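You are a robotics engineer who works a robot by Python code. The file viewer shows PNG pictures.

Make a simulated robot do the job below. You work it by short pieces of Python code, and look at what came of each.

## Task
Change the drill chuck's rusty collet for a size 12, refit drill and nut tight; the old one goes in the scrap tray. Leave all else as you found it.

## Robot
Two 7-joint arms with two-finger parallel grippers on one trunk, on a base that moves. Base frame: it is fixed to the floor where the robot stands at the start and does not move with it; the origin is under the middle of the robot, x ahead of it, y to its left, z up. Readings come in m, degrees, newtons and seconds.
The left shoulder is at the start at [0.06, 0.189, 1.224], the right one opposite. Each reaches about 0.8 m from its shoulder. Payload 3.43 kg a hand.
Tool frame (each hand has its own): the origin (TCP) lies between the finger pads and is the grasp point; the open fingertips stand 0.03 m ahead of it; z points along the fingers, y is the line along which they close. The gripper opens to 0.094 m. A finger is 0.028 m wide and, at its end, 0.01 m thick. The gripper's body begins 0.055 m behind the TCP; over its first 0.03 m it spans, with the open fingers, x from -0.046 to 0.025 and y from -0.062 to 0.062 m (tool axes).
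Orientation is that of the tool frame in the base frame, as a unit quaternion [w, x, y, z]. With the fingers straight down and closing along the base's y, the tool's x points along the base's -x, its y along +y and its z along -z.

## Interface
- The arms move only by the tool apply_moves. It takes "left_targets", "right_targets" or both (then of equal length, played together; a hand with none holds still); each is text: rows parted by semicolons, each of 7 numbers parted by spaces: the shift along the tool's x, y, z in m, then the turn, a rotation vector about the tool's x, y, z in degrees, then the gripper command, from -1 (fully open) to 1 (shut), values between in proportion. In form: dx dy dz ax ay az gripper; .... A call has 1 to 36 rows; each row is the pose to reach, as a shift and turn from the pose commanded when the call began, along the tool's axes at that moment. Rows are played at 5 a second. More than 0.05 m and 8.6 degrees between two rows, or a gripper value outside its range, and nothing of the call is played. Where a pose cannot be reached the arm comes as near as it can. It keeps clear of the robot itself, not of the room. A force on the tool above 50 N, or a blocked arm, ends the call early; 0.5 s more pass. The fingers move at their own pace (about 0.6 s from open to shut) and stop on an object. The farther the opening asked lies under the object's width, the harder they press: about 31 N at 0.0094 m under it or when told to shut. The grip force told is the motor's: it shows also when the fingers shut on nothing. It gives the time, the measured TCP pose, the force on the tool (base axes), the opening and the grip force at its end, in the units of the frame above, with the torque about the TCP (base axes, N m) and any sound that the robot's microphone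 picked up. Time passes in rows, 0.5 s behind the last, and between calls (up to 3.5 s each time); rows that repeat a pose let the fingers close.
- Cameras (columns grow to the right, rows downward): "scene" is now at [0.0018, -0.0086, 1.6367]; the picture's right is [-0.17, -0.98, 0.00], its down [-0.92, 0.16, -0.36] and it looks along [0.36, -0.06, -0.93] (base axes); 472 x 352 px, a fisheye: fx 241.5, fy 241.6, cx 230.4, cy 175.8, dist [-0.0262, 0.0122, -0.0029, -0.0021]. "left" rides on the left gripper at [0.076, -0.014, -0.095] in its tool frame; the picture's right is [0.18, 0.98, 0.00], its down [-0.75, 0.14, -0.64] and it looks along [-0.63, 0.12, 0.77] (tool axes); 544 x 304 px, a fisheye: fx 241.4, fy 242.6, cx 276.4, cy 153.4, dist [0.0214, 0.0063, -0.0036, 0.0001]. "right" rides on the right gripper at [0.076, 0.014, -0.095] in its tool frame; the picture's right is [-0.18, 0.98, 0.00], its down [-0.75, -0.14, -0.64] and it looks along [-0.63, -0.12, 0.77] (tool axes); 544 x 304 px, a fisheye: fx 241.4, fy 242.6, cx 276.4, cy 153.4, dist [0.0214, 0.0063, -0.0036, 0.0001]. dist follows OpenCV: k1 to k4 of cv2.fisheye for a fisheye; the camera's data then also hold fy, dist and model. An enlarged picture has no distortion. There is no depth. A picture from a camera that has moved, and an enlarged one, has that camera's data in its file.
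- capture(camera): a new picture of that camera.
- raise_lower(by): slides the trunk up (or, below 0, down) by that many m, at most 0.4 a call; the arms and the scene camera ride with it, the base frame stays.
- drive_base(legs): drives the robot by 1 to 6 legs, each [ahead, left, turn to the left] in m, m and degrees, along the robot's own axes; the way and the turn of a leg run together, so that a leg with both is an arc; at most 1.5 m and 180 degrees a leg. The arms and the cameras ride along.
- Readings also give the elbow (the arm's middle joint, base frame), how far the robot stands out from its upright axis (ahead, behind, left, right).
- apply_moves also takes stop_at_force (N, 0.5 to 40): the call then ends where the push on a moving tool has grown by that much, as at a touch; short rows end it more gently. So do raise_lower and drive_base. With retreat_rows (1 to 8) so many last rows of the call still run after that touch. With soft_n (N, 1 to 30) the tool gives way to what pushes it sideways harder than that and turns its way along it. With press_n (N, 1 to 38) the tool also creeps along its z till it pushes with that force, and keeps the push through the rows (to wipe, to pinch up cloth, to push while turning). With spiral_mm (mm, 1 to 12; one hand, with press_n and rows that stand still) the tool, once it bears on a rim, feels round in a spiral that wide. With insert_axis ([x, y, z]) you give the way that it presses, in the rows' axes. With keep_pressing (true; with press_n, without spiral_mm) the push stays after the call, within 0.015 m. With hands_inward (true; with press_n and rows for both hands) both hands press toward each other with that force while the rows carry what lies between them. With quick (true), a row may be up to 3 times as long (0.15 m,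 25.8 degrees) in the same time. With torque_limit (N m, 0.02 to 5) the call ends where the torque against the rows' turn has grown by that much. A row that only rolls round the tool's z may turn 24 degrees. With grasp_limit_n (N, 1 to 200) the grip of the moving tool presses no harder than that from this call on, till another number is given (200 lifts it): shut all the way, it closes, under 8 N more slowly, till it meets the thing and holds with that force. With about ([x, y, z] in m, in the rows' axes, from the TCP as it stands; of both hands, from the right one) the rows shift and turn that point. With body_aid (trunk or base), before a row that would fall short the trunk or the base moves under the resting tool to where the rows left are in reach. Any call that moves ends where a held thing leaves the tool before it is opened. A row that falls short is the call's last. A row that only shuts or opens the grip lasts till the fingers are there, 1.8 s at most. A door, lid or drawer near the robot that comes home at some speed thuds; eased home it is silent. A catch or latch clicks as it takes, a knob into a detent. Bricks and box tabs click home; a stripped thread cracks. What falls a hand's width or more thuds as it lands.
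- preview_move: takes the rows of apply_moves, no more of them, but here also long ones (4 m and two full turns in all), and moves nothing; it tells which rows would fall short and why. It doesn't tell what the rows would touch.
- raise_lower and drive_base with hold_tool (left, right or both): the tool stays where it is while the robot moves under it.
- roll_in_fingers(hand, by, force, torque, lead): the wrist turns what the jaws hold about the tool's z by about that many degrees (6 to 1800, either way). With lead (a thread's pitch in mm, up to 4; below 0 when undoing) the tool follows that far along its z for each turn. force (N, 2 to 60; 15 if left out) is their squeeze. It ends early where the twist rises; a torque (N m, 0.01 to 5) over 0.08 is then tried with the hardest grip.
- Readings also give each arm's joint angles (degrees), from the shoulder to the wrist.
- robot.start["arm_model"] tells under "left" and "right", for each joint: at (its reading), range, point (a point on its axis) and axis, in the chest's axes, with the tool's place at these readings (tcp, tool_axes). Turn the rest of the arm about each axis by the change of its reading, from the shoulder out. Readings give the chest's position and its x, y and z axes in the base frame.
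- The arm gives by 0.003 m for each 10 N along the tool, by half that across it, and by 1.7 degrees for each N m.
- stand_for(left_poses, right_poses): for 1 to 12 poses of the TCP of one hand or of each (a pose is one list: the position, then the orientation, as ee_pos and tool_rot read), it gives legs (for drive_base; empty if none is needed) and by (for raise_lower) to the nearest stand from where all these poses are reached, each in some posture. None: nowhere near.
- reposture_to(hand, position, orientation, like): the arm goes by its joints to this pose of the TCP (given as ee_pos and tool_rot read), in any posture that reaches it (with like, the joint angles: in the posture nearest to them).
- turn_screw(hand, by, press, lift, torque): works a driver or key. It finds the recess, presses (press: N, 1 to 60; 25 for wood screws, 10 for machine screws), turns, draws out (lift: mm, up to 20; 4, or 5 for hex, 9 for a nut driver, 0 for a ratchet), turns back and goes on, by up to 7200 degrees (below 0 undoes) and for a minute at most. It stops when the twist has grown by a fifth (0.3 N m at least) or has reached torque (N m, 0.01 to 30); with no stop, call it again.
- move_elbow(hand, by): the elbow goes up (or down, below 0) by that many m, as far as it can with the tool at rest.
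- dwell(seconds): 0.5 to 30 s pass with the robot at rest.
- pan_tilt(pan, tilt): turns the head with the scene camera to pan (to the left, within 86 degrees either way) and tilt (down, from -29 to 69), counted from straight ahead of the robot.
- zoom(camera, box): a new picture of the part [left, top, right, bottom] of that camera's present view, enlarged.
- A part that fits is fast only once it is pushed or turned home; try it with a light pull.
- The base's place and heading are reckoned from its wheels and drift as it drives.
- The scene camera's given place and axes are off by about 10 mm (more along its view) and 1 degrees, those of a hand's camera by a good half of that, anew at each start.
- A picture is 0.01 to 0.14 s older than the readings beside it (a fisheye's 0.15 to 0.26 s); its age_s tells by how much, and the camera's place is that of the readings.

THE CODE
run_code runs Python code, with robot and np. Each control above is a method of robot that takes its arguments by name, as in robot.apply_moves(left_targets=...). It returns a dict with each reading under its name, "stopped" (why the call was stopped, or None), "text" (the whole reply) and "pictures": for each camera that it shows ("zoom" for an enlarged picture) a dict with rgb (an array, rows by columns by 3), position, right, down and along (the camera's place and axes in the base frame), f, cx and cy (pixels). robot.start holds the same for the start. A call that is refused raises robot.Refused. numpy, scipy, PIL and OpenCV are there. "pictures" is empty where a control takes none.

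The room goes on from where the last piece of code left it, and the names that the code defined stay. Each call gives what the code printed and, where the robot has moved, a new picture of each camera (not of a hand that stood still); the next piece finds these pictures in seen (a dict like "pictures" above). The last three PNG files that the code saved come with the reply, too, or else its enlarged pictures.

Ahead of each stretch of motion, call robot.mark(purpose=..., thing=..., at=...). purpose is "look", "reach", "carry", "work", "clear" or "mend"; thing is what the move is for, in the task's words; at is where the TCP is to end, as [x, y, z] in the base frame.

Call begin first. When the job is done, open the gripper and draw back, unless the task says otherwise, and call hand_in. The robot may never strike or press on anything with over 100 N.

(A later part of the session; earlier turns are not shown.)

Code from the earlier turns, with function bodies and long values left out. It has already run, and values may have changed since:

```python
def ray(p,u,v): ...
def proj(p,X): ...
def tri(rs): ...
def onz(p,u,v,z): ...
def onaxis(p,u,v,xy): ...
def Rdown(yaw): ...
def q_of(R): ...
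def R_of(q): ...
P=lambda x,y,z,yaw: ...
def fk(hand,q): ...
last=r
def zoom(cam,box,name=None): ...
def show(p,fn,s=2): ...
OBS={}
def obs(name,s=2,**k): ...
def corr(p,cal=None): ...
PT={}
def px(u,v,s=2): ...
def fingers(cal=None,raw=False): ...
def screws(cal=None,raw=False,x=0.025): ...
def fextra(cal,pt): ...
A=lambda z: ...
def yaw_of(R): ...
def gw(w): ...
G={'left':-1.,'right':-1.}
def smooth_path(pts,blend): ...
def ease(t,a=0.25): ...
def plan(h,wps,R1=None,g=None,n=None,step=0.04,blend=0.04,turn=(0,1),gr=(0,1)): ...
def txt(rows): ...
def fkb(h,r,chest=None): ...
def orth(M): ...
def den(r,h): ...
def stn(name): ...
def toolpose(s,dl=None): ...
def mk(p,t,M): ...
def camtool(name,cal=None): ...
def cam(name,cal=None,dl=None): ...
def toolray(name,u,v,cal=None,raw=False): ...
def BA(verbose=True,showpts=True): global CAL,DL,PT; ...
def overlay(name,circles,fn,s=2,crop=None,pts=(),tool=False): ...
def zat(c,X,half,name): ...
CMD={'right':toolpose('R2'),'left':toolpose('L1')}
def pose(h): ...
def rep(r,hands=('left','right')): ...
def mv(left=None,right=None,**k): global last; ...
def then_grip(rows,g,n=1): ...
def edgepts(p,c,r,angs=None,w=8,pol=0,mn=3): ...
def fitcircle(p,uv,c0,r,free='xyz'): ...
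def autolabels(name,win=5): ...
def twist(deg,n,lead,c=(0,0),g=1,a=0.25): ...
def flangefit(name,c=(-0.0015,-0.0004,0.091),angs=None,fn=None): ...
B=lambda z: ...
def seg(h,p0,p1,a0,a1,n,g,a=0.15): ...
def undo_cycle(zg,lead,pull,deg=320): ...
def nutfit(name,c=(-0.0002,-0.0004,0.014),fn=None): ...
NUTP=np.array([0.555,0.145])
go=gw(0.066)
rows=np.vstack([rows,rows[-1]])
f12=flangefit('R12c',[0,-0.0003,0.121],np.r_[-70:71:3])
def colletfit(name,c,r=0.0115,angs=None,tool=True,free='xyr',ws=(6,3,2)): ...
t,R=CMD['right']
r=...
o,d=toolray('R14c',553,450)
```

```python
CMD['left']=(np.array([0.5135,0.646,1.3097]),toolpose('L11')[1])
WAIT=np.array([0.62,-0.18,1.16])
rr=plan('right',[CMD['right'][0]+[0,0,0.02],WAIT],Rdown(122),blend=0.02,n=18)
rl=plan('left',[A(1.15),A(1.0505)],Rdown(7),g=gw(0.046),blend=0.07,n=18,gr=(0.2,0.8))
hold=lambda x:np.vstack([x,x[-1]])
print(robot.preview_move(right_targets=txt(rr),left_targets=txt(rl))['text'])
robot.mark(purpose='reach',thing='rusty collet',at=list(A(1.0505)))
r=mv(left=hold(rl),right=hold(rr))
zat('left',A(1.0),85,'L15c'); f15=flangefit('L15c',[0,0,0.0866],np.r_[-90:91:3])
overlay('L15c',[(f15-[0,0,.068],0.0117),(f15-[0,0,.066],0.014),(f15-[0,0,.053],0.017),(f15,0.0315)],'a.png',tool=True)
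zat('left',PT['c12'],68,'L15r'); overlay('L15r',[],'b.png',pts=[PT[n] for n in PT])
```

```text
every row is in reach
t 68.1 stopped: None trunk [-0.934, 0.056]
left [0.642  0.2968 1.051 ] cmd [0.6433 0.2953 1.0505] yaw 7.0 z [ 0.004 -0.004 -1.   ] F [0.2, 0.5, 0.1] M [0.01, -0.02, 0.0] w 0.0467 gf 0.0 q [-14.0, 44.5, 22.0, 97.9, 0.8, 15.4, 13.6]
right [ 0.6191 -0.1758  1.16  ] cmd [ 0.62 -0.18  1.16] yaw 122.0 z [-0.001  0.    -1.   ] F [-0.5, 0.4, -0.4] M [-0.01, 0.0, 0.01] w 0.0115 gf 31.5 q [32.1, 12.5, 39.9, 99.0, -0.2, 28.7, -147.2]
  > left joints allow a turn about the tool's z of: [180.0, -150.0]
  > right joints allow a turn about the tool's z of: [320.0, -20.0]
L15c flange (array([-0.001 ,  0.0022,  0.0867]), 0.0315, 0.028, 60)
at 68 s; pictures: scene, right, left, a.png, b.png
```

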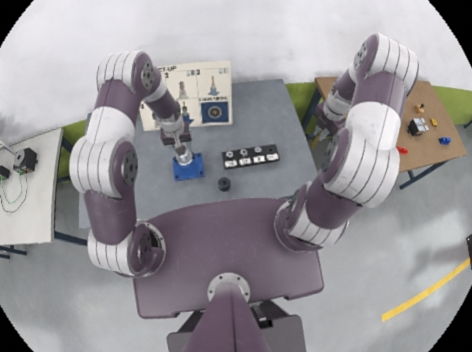

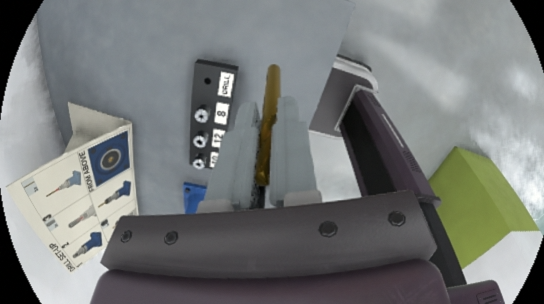

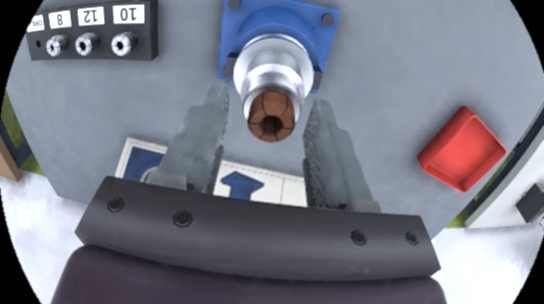

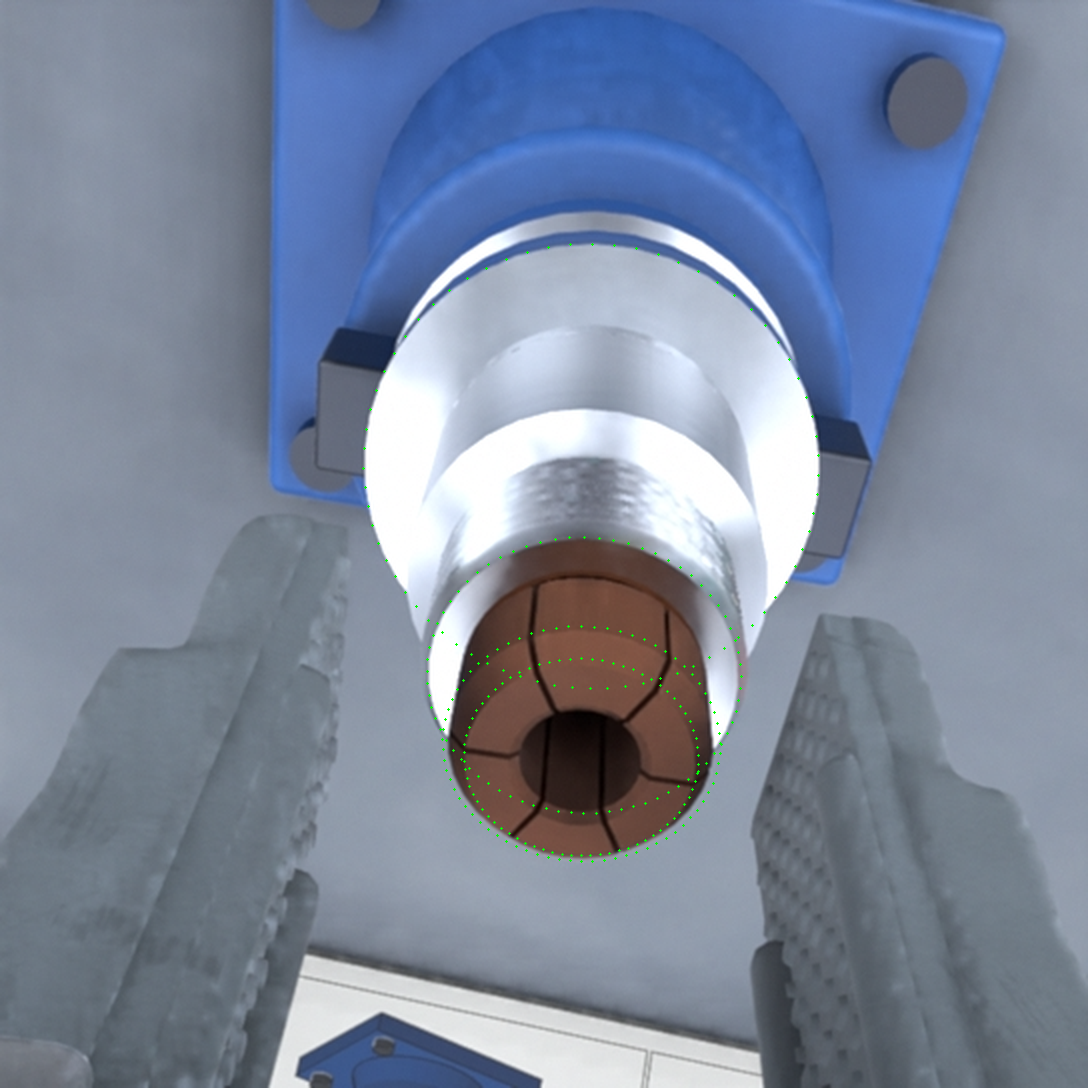

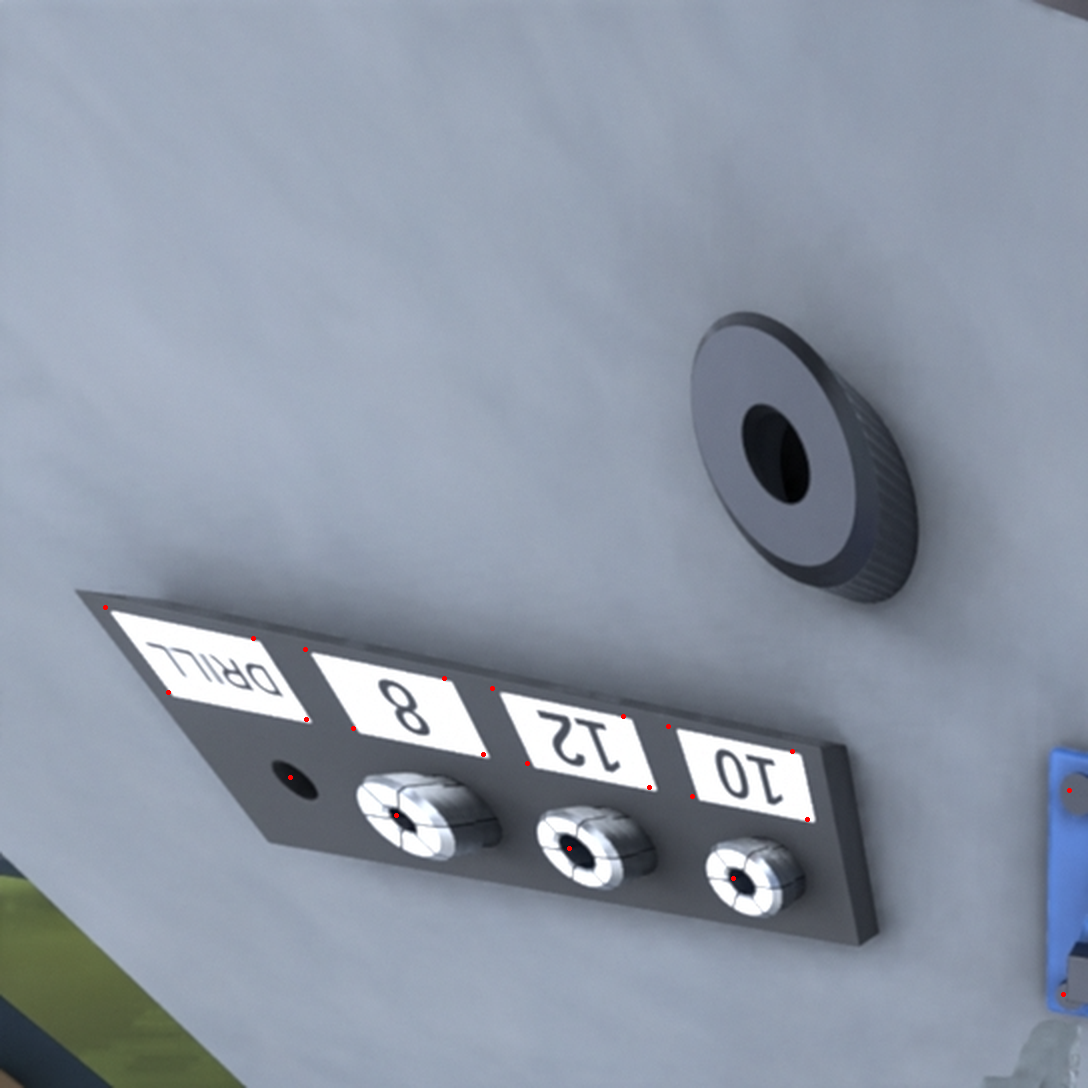

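```python
print(last['left_ee_pos'],last['right_ee_pos'],last['chest position'],last['chest axes'])
c15,_=colletfit('L15c',f15-[0,0,.068],0.0062,angs=np.arange(0,360,5),free='xyr')
colletfit('L15c',c15,0.0117,angs=np.arange(-100,100,4),free='xyr',ws=(3,2))
colletfit('L15c',c15+[0,0,.002],0.0135,angs=np.r_[-110:110:4],free='xyr',ws=(3,2))
colletfit('L15c',f15-[0,0,.053],0.0167,angs=np.r_[-100:100:4],free='xyr',ws=(3,2))
autolabels('L15r'); obs('L15c',bNL=(927,102)); OBS['L15c']['a_fl']=tuple(proj(camtool('L15c'),f15)); OBS['L15c']['a_col']=tuple(proj(camtool('L15c'),c15))
obs('L15r',c10=(741,882),c12=(576,852),c8=(402,819),nutT=(775,454)); obs('S12n',nutT=(473,462),bNR=(135,316),bFR=(95,52),c10=(551,46),l10NL=(501,233),l10NR=(656,208),l10FL=(488,162),l10FR=(642,138))
BA(); flangefit('L15c',f15,np.r_[-90:91:3])
```

```text
[0.6438, 0.2959, 1.0497] [0.6208, -0.1762, 1.1581] [0.2317, 0.1512, 1.3623] [[0.9932, 0.1165, -0.0017], [-0.1165, 0.9932, 0.0008], [0.0018, -0.0006, 1.0]]
L15c (array([-0.0008,  0.002 ,  0.0187]), np.float64(0.006064041525958896), 0.004, 69)
L15c (array([-0.0015,  0.0021,  0.0187]), np.float64(0.011550859505742304), 0.025, 38)
L15c (array([-0.0008,  0.002 ,  0.0207]), np.float64(0.013361284237113833), 0.044, 53)
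L15c (array([-0.0009,  0.002 ,  0.0337]), np.float64(0.01674422694094481), 0.007, 48)
L15r labels 16 of 16 shift [3.3301 1.4811]
L1c 0.34; R1c 0.16; R1r 0.2; S1r 0.22; S1c 0.23; L1r 0.36; R2c 0.16; R2r 0.18; S2c 0.2; R3c 0.11; R3r 0.12; R5c 0.15; R5r 0.22; L11c 0.11; L15r 0.11; L15c 0.03; S12n 0.16; 
left [4.6 1.7 5.5] [-0.29 -0.08 -0.3 ]
right [ 3.7 -0.9  0.4] [ 0.25 -0.09 -0.95]
scene [-2.  -1.8 -8.5] [ 0.16  0.03 -0.75]
L1 [0.5142 0.6466 1.3096] [0.9 0.2 0.4] [-0.02  0.01  0.  ]
L11 [0.513  0.646  1.3098] [-0.2 -0.9  0.1] [ 0.02 -0.    0.05]
L15 [0.6423 0.294  1.0506] [ 0.3 -2.7 -0.4] [ 0.1   0.02 -0.01]
R1 [0.5101 0.2013 1.2904] [0.2 0.5 0.6] [-0.04 -0.06  0.09]
R2 [0.6425 0.2954 1.1507] [0.2 2.  0.3] [-0.13  0.06 -0.  ]
R3 [0.642  0.2963 1.0545] [-0.9  0.9 -0.2] [-0.06  0.01 -0.09]
R5 [0.6443 0.2965 1.0549] [-0.4  0.1 -0.9] [-0.13 -0.08 -0.  ]
a_col [0.6432 0.2961 1.0314] [0.5 0.4 1.3]
a_fl [0.6432 0.2962 0.9641] [0.4 0.4 1.2]
a_nut [0.643  0.296  1.0394] [0.5 0.4 1.1]
a_nut5 [0.6432 0.2963 1.0399] [0.5 0.4 1.2]
a_tip [0.6433 0.2959 1.1065] [0.4 0.4 1.1]
bFL [0.6778 0.3533 0.8692] [0.5 0.4 1.3]
bFR [0.6918 0.2502 0.8692] [0.5 0.5 1.3]
bNL [0.5947 0.342  0.8692] [0.4 0.4 1.3]
bNR [0.6086 0.2389 0.8691] [0.5 0.5 1.3]
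c10 [0.6755 0.119  0.8937] [0.6 0.6 1.3]
c12 [0.6834 0.0599 0.8936] [0.7 0.7 1.3]
c8 [0.6912 0.0008 0.8936] [0.8 0.8 1.3]
lhole [ 0.6998 -0.0585  0.8705] [0.9 1.  1.3]
nutT [0.5543 0.1458 0.8876] [0.6 0.7 1.5]
L15c flange (array([-0.0009,  0.0022,  0.0867]), 0.0315, 0.033, 60)
at 68 s; pictures: none, as the robot has not moved
```

```python
AX=PT['a_fl'][:2].copy(); CMD['left']=(toolpose('L15')[0],CMD['left'][1])
robot.mark(purpose='work',thing='rusty collet',at=list(A(1.10)))
d=np.array([-0.0008,0.002,0])
r=mv(left=[np.r_[d,0,0,0,gw(0.036)],np.r_[d,0,0,0,1],np.r_[d,0,0,0,1]])
show(zat('left',A(1.0),85,'L16c'),'a.png'); f16=flangefit('L16c',[0,0,0.0866],np.r_[-70:71:3]); COL_GRIP=CMD['left']
c16,_=colletfit('L16c',[0,0,0.0187],0.0061,angs=np.arange(0,360,5),free='xyr')
r=mv(left=plan('left',[CMD['left'][0]+[0,0,0.012]],n=3),stop_at_force=25)
show(zat('left',A(1.01),85,'L17c'),'b.png')
c17,_=colletfit('L17c',c16,0.0061,angs=np.arange(0,360,5),free='xyr')
TR=np.array([0.672,0.655])
if not r['stopped'] and np.linalg.norm(c17-c16)<0.001 and r['left_grip_width']>0.02:
    rows=plan('left',[A(1.125),np.r_[TR+[-0.005,-0.03],1.08],np.r_[TR,0.93]],blend=[0.03,0.1],n=18)
    pv=robot.preview_move(left_targets=txt(rows))['text']; print(pv)
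    if 'every row' in pv:
        robot.mark(purpose='carry',thing='rusty collet',at=[0.672,0.655,0.913])
        r=mv(left=rows); show(zat('scene',np.r_[TR,0.88],30,'S18t'),'c.png')
```

```text
t 69.0 stopped: None trunk [-0.934, 0.056]
left [0.6423 0.2979 1.0515] cmd [0.6429 0.2961 1.0506] yaw 6.9 z [ 0.001 -0.002 -1.   ] F [-0.3, -0.7, 1.0] M [-0.03, 0.02, 0.02] w 0.0262 gf 30.9 q [-13.8, 44.5, 21.9, 97.8, 0.6, 15.7, 13.5]
  > left_mean force: [-0.63, 0.03, 0.47]
  > right_mean force: [0.5, 0.28, -1.03]
  > left joints allow a turn about the tool's z of: [180.0, -150.0]
L16c flange (array([-0.0013,  0.0003,  0.0873]), 0.0315, 0.015, 46)
L16c (array([-0.0007, -0.    ,  0.0187]), np.float64(0.0060612994701715476), 0.001, 70)
t 70.0 stopped: None trunk [-0.934, 0.056]
left [0.6417 0.298  1.0627] cmd [0.6429 0.2961 1.0626] yaw 6.9 z [ 0.    -0.003 -1.   ] F [-0.1, -0.7, -0.6] M [-0.02, 0.02, 0.0] w 0.0262 gf 30.6 q [-13.8, 42.7, 21.6, 98.9, 0.7, 16.8, 13.4]
  > left joints allow a turn about the tool's z of: [180.0, -150.0]
L17c (array([-0.0007, -0.    ,  0.0187]), np.float64(0.006050689604056001), 0.006, 70)
every row is in reach
t 74.1 stopped: None trunk [-0.934, 0.056]
left [0.6723 0.658  0.9302] cmd [0.672 0.655 0.93 ] yaw 6.9 z [ 0.002 -0.001 -1.   ] F [0.3, -0.8, -0.5] M [0.0, -0.01, -0.01] w 0.0262 gf 31.4 q [31.0, 87.3, 6.6, 47.4, 0.3, 38.7, -31.0]
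  > left joints allow a turn about the tool's z of: [140.0, -200.0]
at 74 s; pictures: scene, left, a.png, b.png, c.png
```

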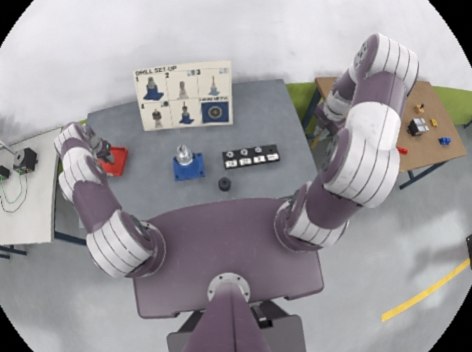

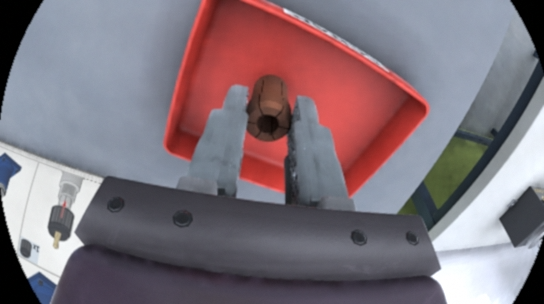

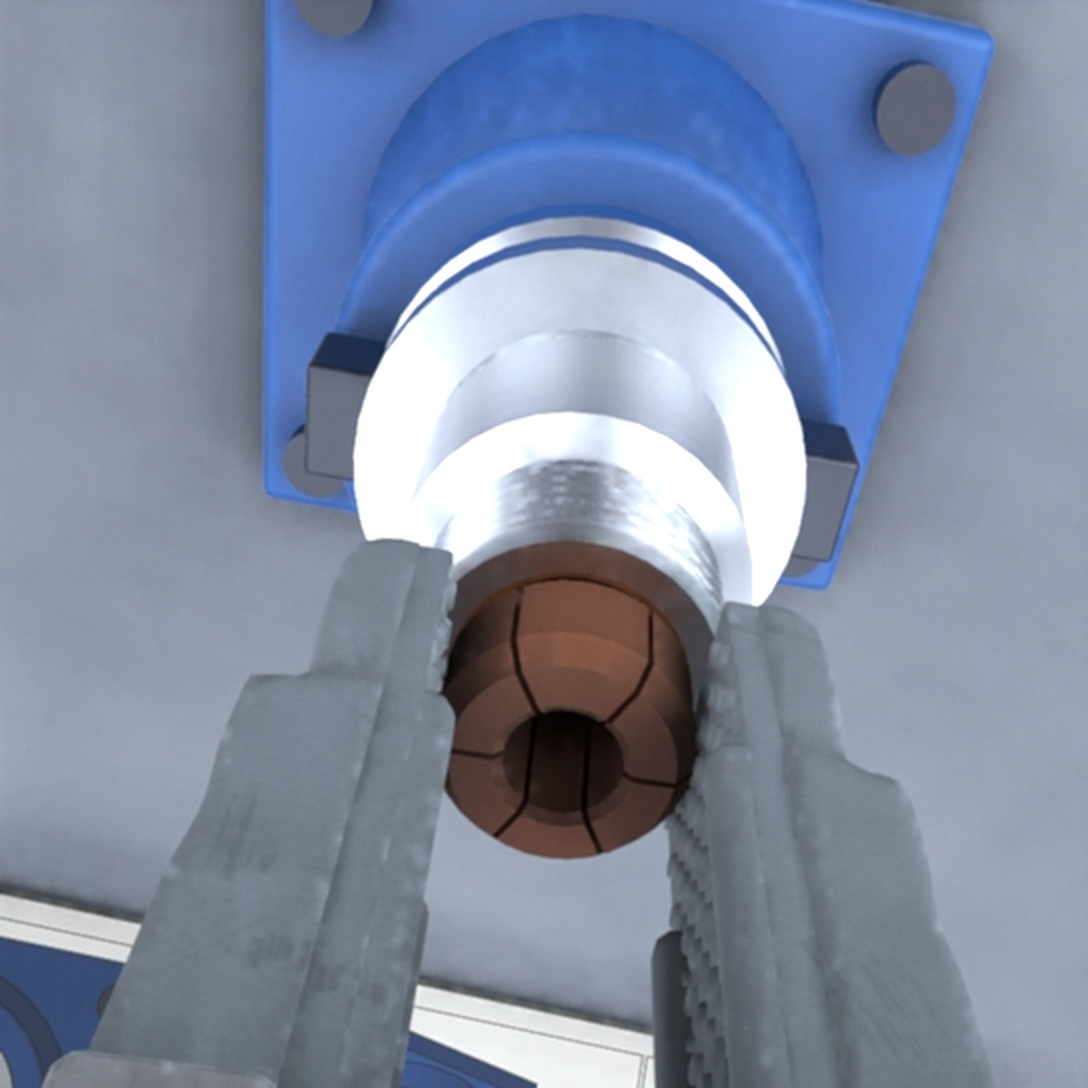

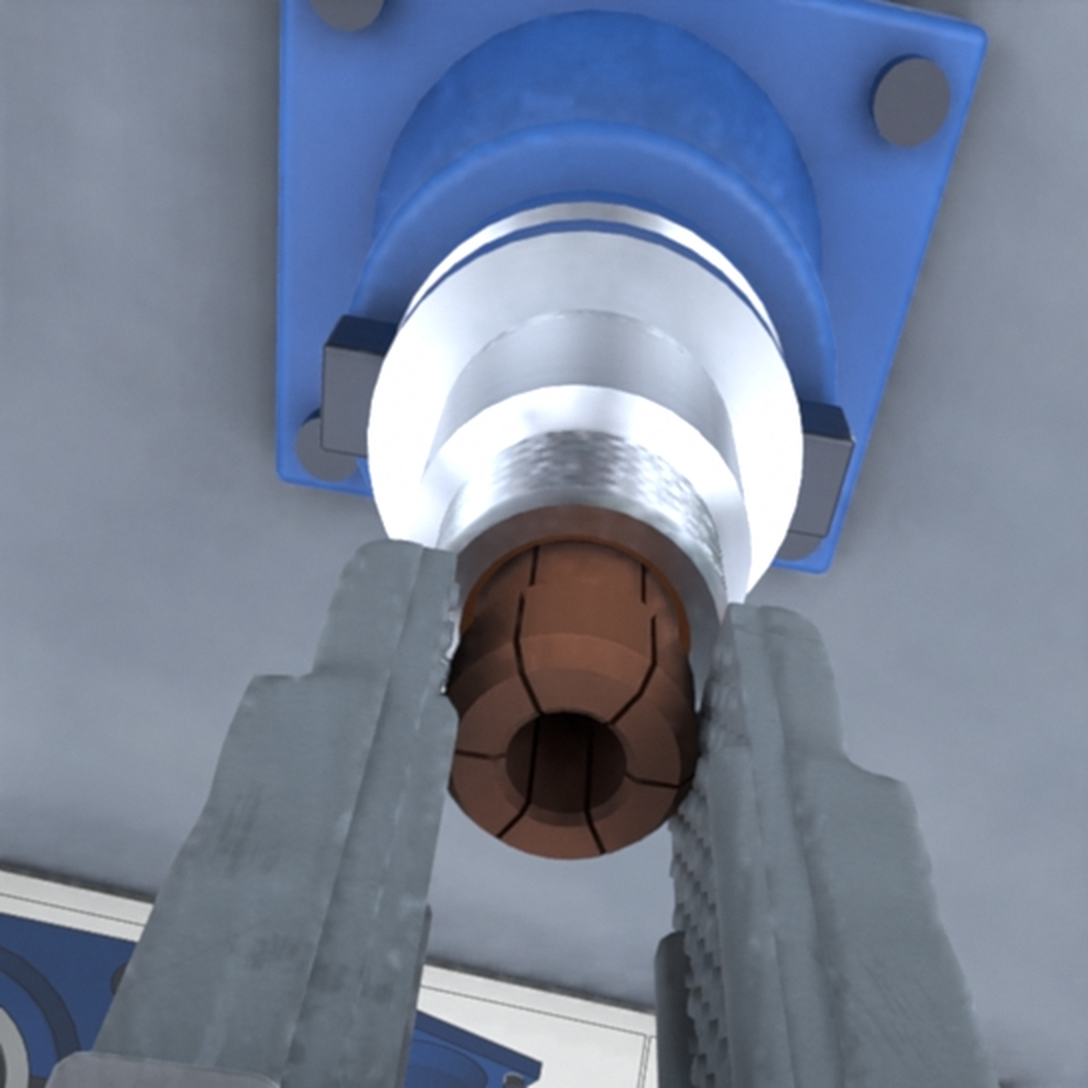

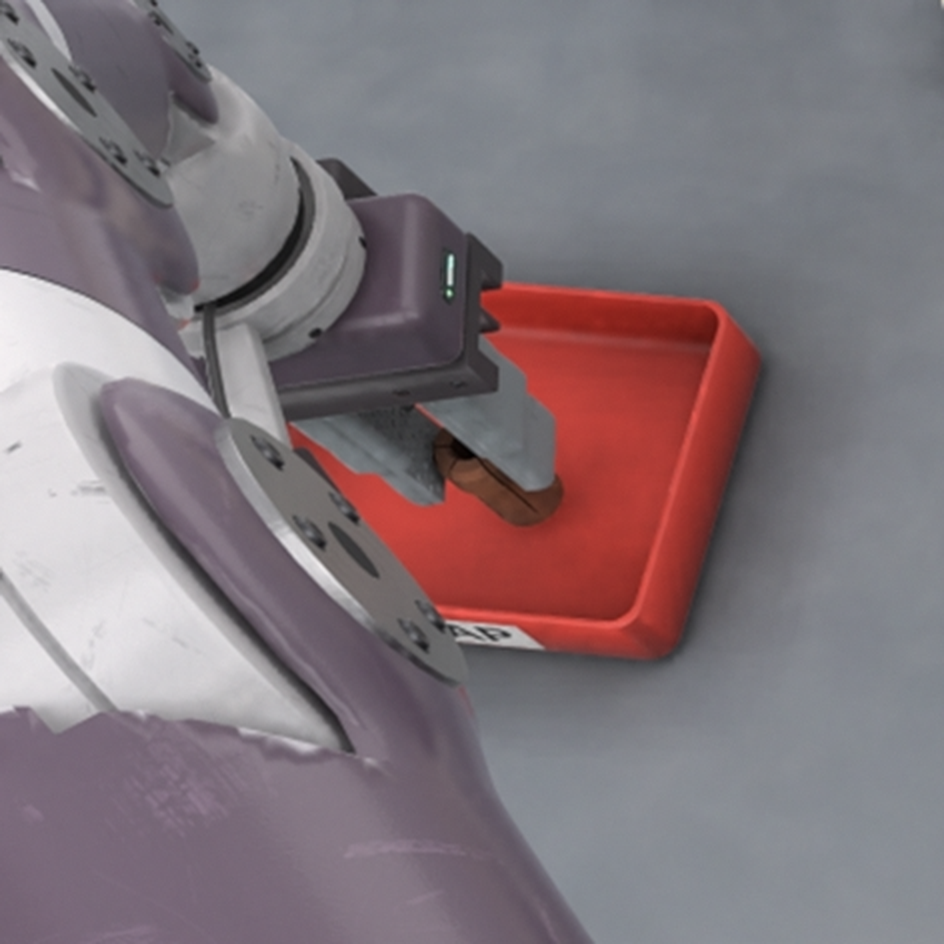

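```python
r=mv(left=plan('left',[np.r_[TR,0.91]],n=7),stop_at_force=3)
show(zat('left',np.r_[TR,0.88],85,'L19c'),'a.png')
show(zat('scene',A(1.0),22,'S19c'),'b.png')
c19,_=colletfit('L19c',c16,0.0061,angs=np.arange(0,360,5),free='xyr')
```

```text
t 75.8 stopped: stopped in row 6 (left hand): the force on the tool changed by as much as was asked; the commanded pose now lies on the row's line, as far along as the tool got trunk [-0.934, 0.056]
left [0.6727 0.6568 0.9184] cmd [0.6727 0.6568 0.9184] yaw 6.9 z [ 0.002 -0.003 -1.   ] F [0.0, -0.2, -0.3] M [0.01, -0.02, 0.02] w 0.0262 gf 30.5 q [30.9, 90.1, 5.8, 44.9, 0.4, 39.2, -31.0]
  > left joints allow a turn about the tool's z of: [140.0, -200.0]
  > stopped in row 6 (left hand): the force on the tool changed by as much as was asked; the commanded pose now lies on the row's line, as far along as the tool got
L19c (array([-0.0007, -0.    ,  0.0187]), np.float64(0.006072211133809549), 0.055, 68)
at 76 s; pictures: scene, left, a.png, b.png
```

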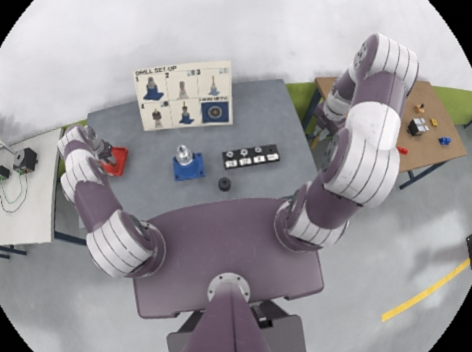

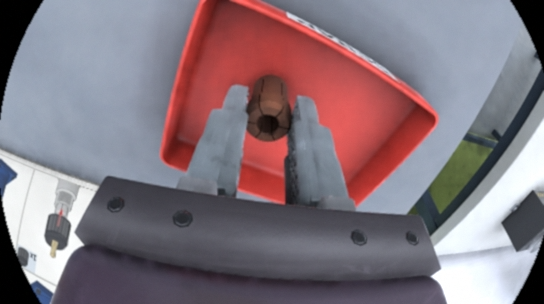

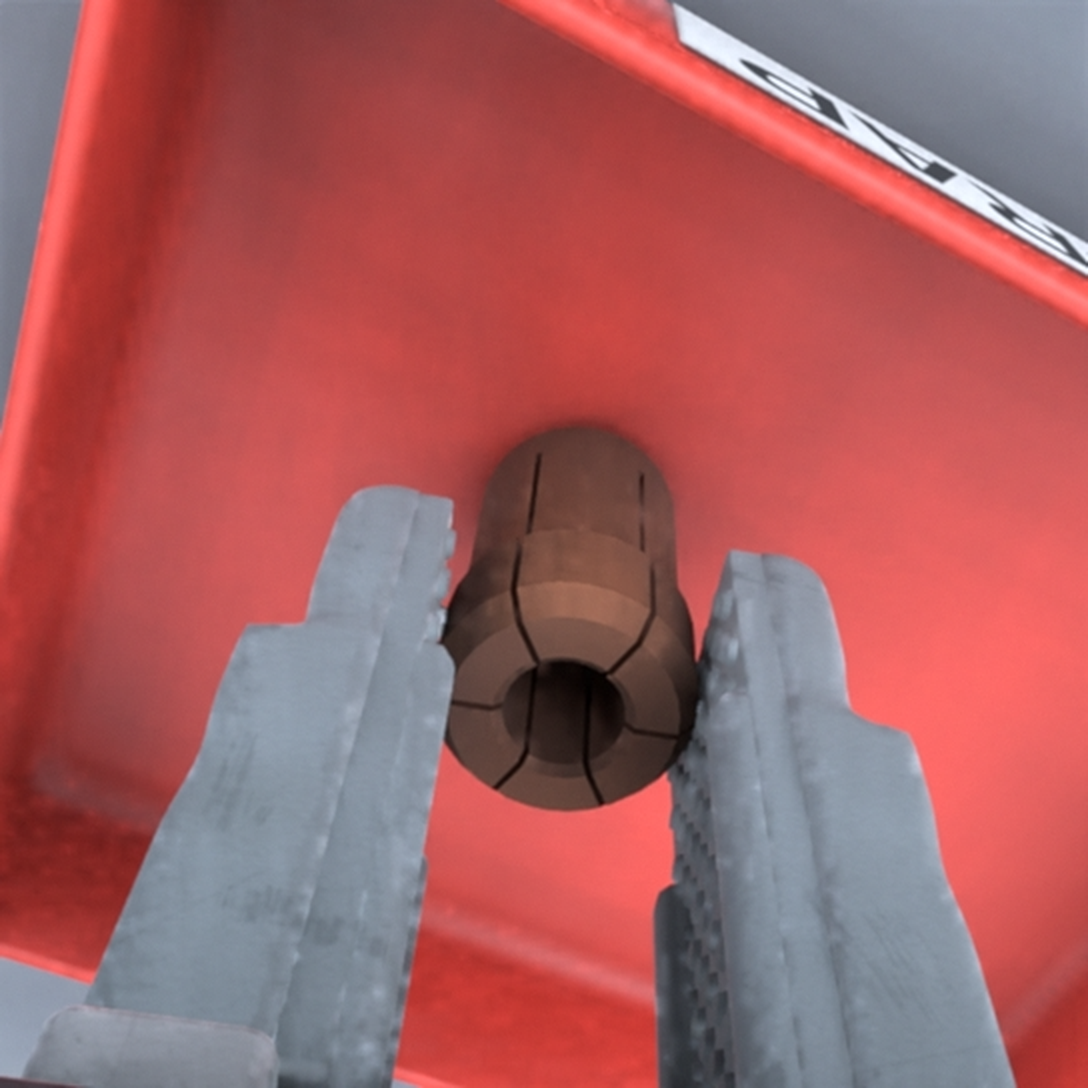

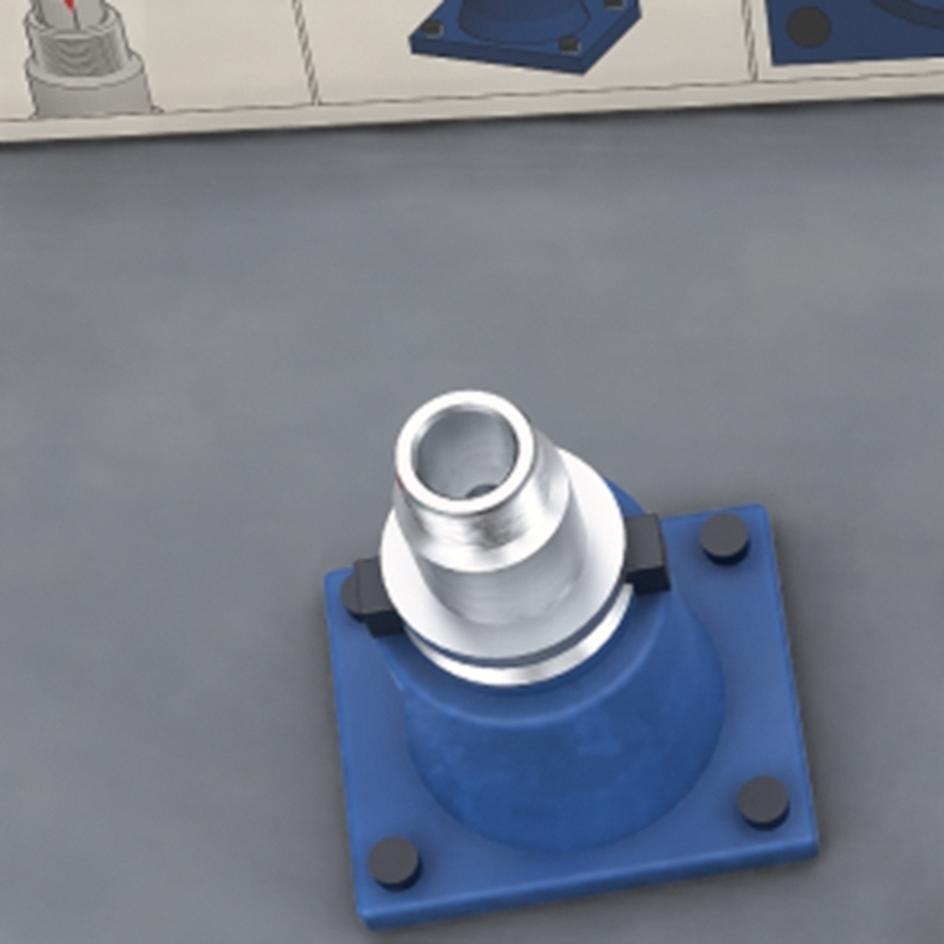

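```python
CMD['left']=(np.r_[TR,0.918],COL_GRIP[1])
K=PT['c12'][:2].copy()
go=gw(0.046); G['left']=go
rows=hold(np.vstack([np.r_[np.zeros(6),go],plan('left',[np.r_[TR,1.07],[0.63,0.30,1.11],np.r_[K,1.08],np.r_[K,0.9123]],blend=[0.1,0.1,0.1],n=24)]))
pv=robot.preview_move(left_targets=txt(rows))['text']; print(pv)
if 'every row' in pv:
    robot.mark(purpose='reach',thing='size 12 collet',at=list(np.r_[K,0.9123]))
    r=mv(left=rows)
    zat('left',PT['c12'],100,'L20c'); overlay('L20c',[([0,0,0.0187],0.0061),([0,0,0.0187],0.0112)],'a.png',tool=True)
    show(zat('scene',np.r_[TR,0.88],30,'S20t'),'b.png')
```

```text
every row is in reach
t 81.4 stopped: None trunk [-0.934, 0.056]
left [0.6841 0.062  0.9119] cmd [0.6834 0.0599 0.9123] yaw 7.0 z [ 0.    -0.004 -1.   ] F [0.2, -0.6, 0.6] M [0.02, 0.01, -0.04] w 0.0462 gf 0.2 q [-40.8, 88.5, 9.3, 44.6, 0.3, 37.5, 40.8]
  > left joints allow a turn about the tool's z of: [210.0, -130.0]
at 81 s; pictures: scene, left, a.png, b.png
```

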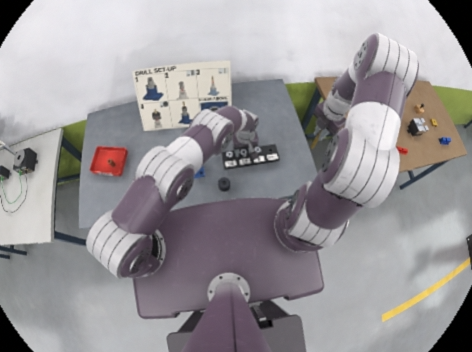

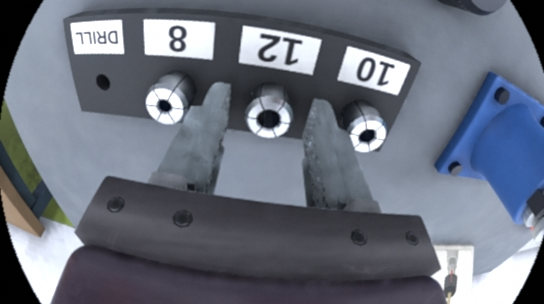

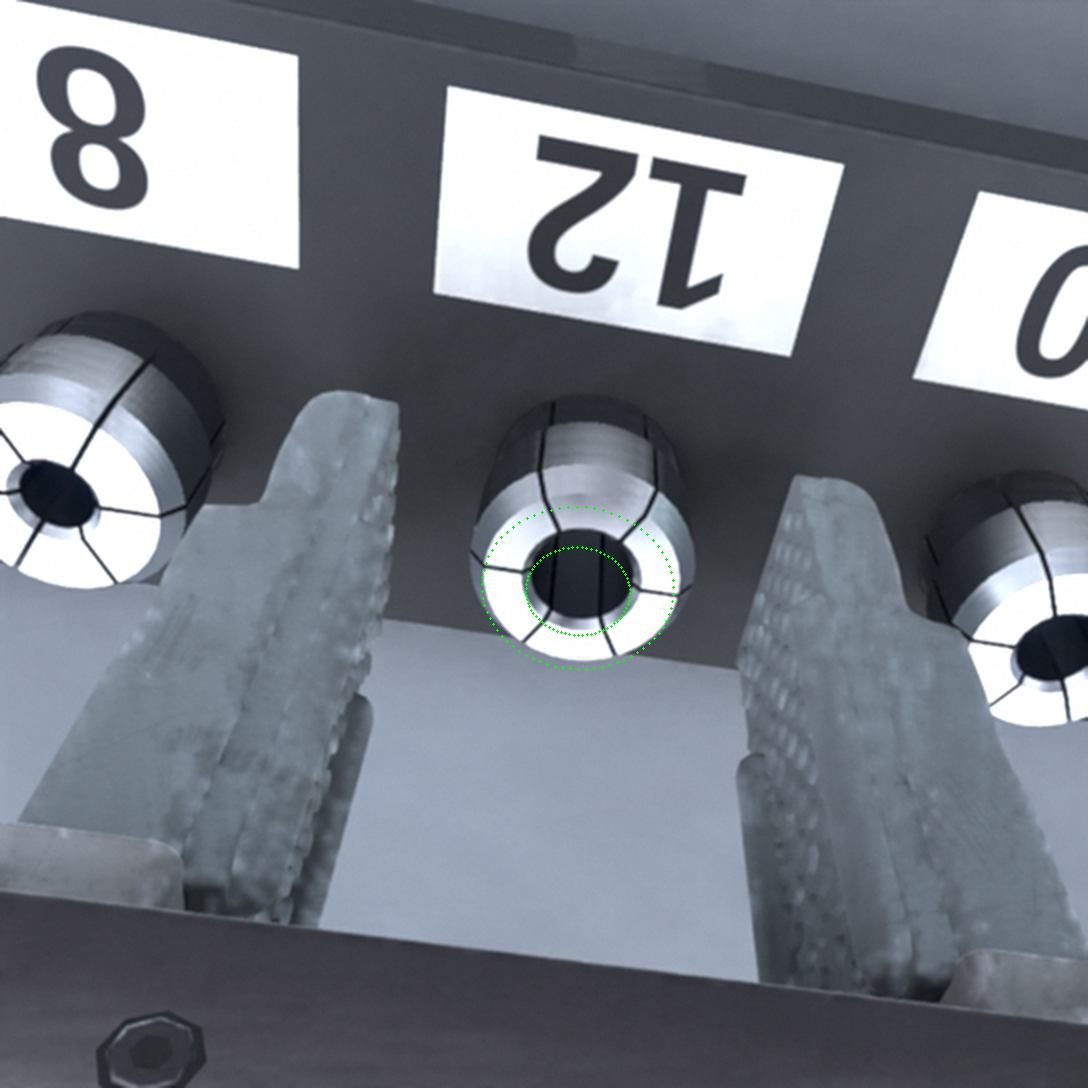

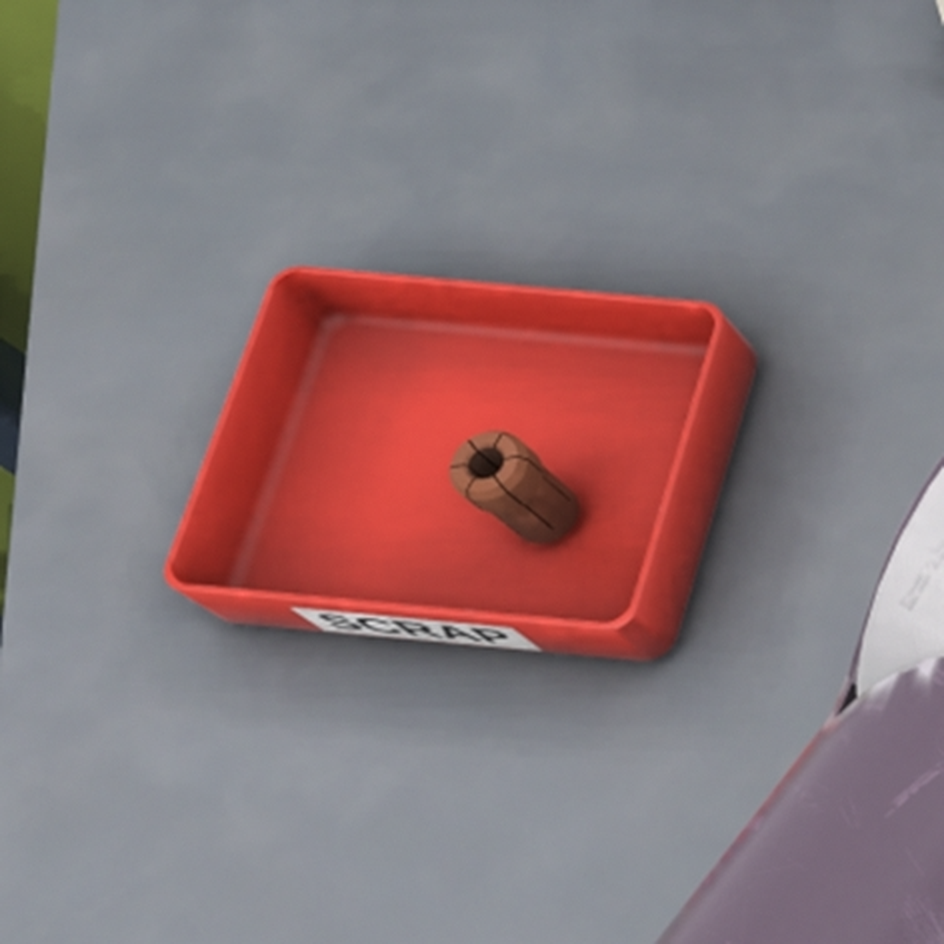

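```python
c20,r20=colletfit('L20c',[0.002,0.0007,0.0187],0.0061,angs=np.arange(0,360,5),free='xyr',ws=(4,3,2))
colletfit('L20c',c20,0.0112,angs=np.arange(0,360,5),free='xyr',ws=(4,3,2))
d=np.r_[(c20-c16)[:2],0]; print(d)
assert np.linalg.norm(d)<0.004 and abs(r20-0.0061)<0.0003
r=mv(left=[np.r_[d,0,0,0,gw(0.036)],np.r_[d,0,0,0,1],np.r_[d,0,0,0,1]])
zat('left',PT['c12'],85,'L21c'); c21,_=colletfit('L21c',c16,0.0061,angs=np.arange(0,360,5),free='xyr')
robot.mark(purpose='carry',thing='size 12 collet',at=list(COL_GRIP[0]))
t=CMD['left'][0]
r=mv(left=plan('left',[t+[0,0,0.012]],n=3),stop_at_force=12)
if not r['stopped'] and r['left_grip_width']>0.02:
    Q=lambda z:np.r_[COL_GRIP[0][:2],z]
    rows=hold(plan('left',[np.r_[t[:2],1.135],Q(1.135),Q(1.090)],blend=[0.12,0.04],n=16))
    pv=robot.preview_move(left_targets=txt(rows))['text']; print(pv)
    if 'every row' in pv:
        r=mv(left=rows)
        show(zat('left',A(1.04),70,'L22c'),'a.png'); f22=flangefit('L22c',[-0.0013,0,0.126],np.r_[-90:91:3])
        c22,_=colletfit('L22c',c21,0.0061,angs=np.arange(0,360,5),free='xyr')
        show(zat('scene',A(1.03),22,'S22c'),'b.png')
```

```text
L20c (array([ 0.0026, -0.    ,  0.0187]), np.float64(0.006122983403667176), 0.079, 63)
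L20c (array([0.0016, 0.0001, 0.0187]), np.float64(0.011392004687475026), 0.012, 66)
[0.0033 0.     0.    ]
t 82.3 stopped: None trunk [-0.934, 0.056]
left [0.6814 0.0617 0.9124] cmd [0.6801 0.0595 0.9123] yaw 6.9 z [ 0.003 -0.002 -1.   ] F [2.2, 0.8, 0.4] M [-0.01, -0.07, 0.0] w 0.0263 gf 31.0 q [-41.1, 87.7, 9.9, 45.5, 0.0, 36.7, 41.3]
  > left_mean force: [1.6, 0.27, 0.01]
  > right_mean force: [0.11, -0.15, -1.08]
  > left joints allow a turn about the tool's z of: [210.0, -130.0]
L21c (array([-0.001 ,  0.0001,  0.0187]), np.float64(0.0062906247633998285), 0.071, 64)
t 83.2 stopped: None trunk [-0.934, 0.056]
left [0.6806 0.0633 0.9231] cmd [0.6801 0.0595 0.9243] yaw 7.0 z [ 0.004 -0.001 -1.   ] F [3.3, -1.6, -2.5] M [-0.05, -0.17, 0.01] w 0.0263 gf 31.2 q [-41.1, 84.8, 11.1, 48.1, 0.0, 35.8, 41.4]
  > left joints allow a turn about the tool's z of: [210.0, -130.0]
every row is in reach
t 86.7 stopped: None trunk [-0.934, 0.056]
left [0.6428 0.2992 1.0867] cmd [0.6429 0.2961 1.09  ] yaw 7.0 z [-0.002 -0.    -1.   ] F [0.1, -0.4, -1.1] M [0.0, -0.02, -0.01] w 0.0263 gf 31.3 q [-13.8, 36.3, 26.2, 96.9, 0.2, 20.7, 13.9]
  > left joints allow a turn about the tool's z of: [180.0, -150.0]
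L22c flange (array([-0.    ,  0.0001,  0.1295]), 0.0315, 0.005, 60)
L22c (array([-0.0011,  0.0001,  0.0187]), np.float64(0.0063563751463370476), 0.059, 60)
at 87 s; pictures: scene, left, a.png, b.png
```

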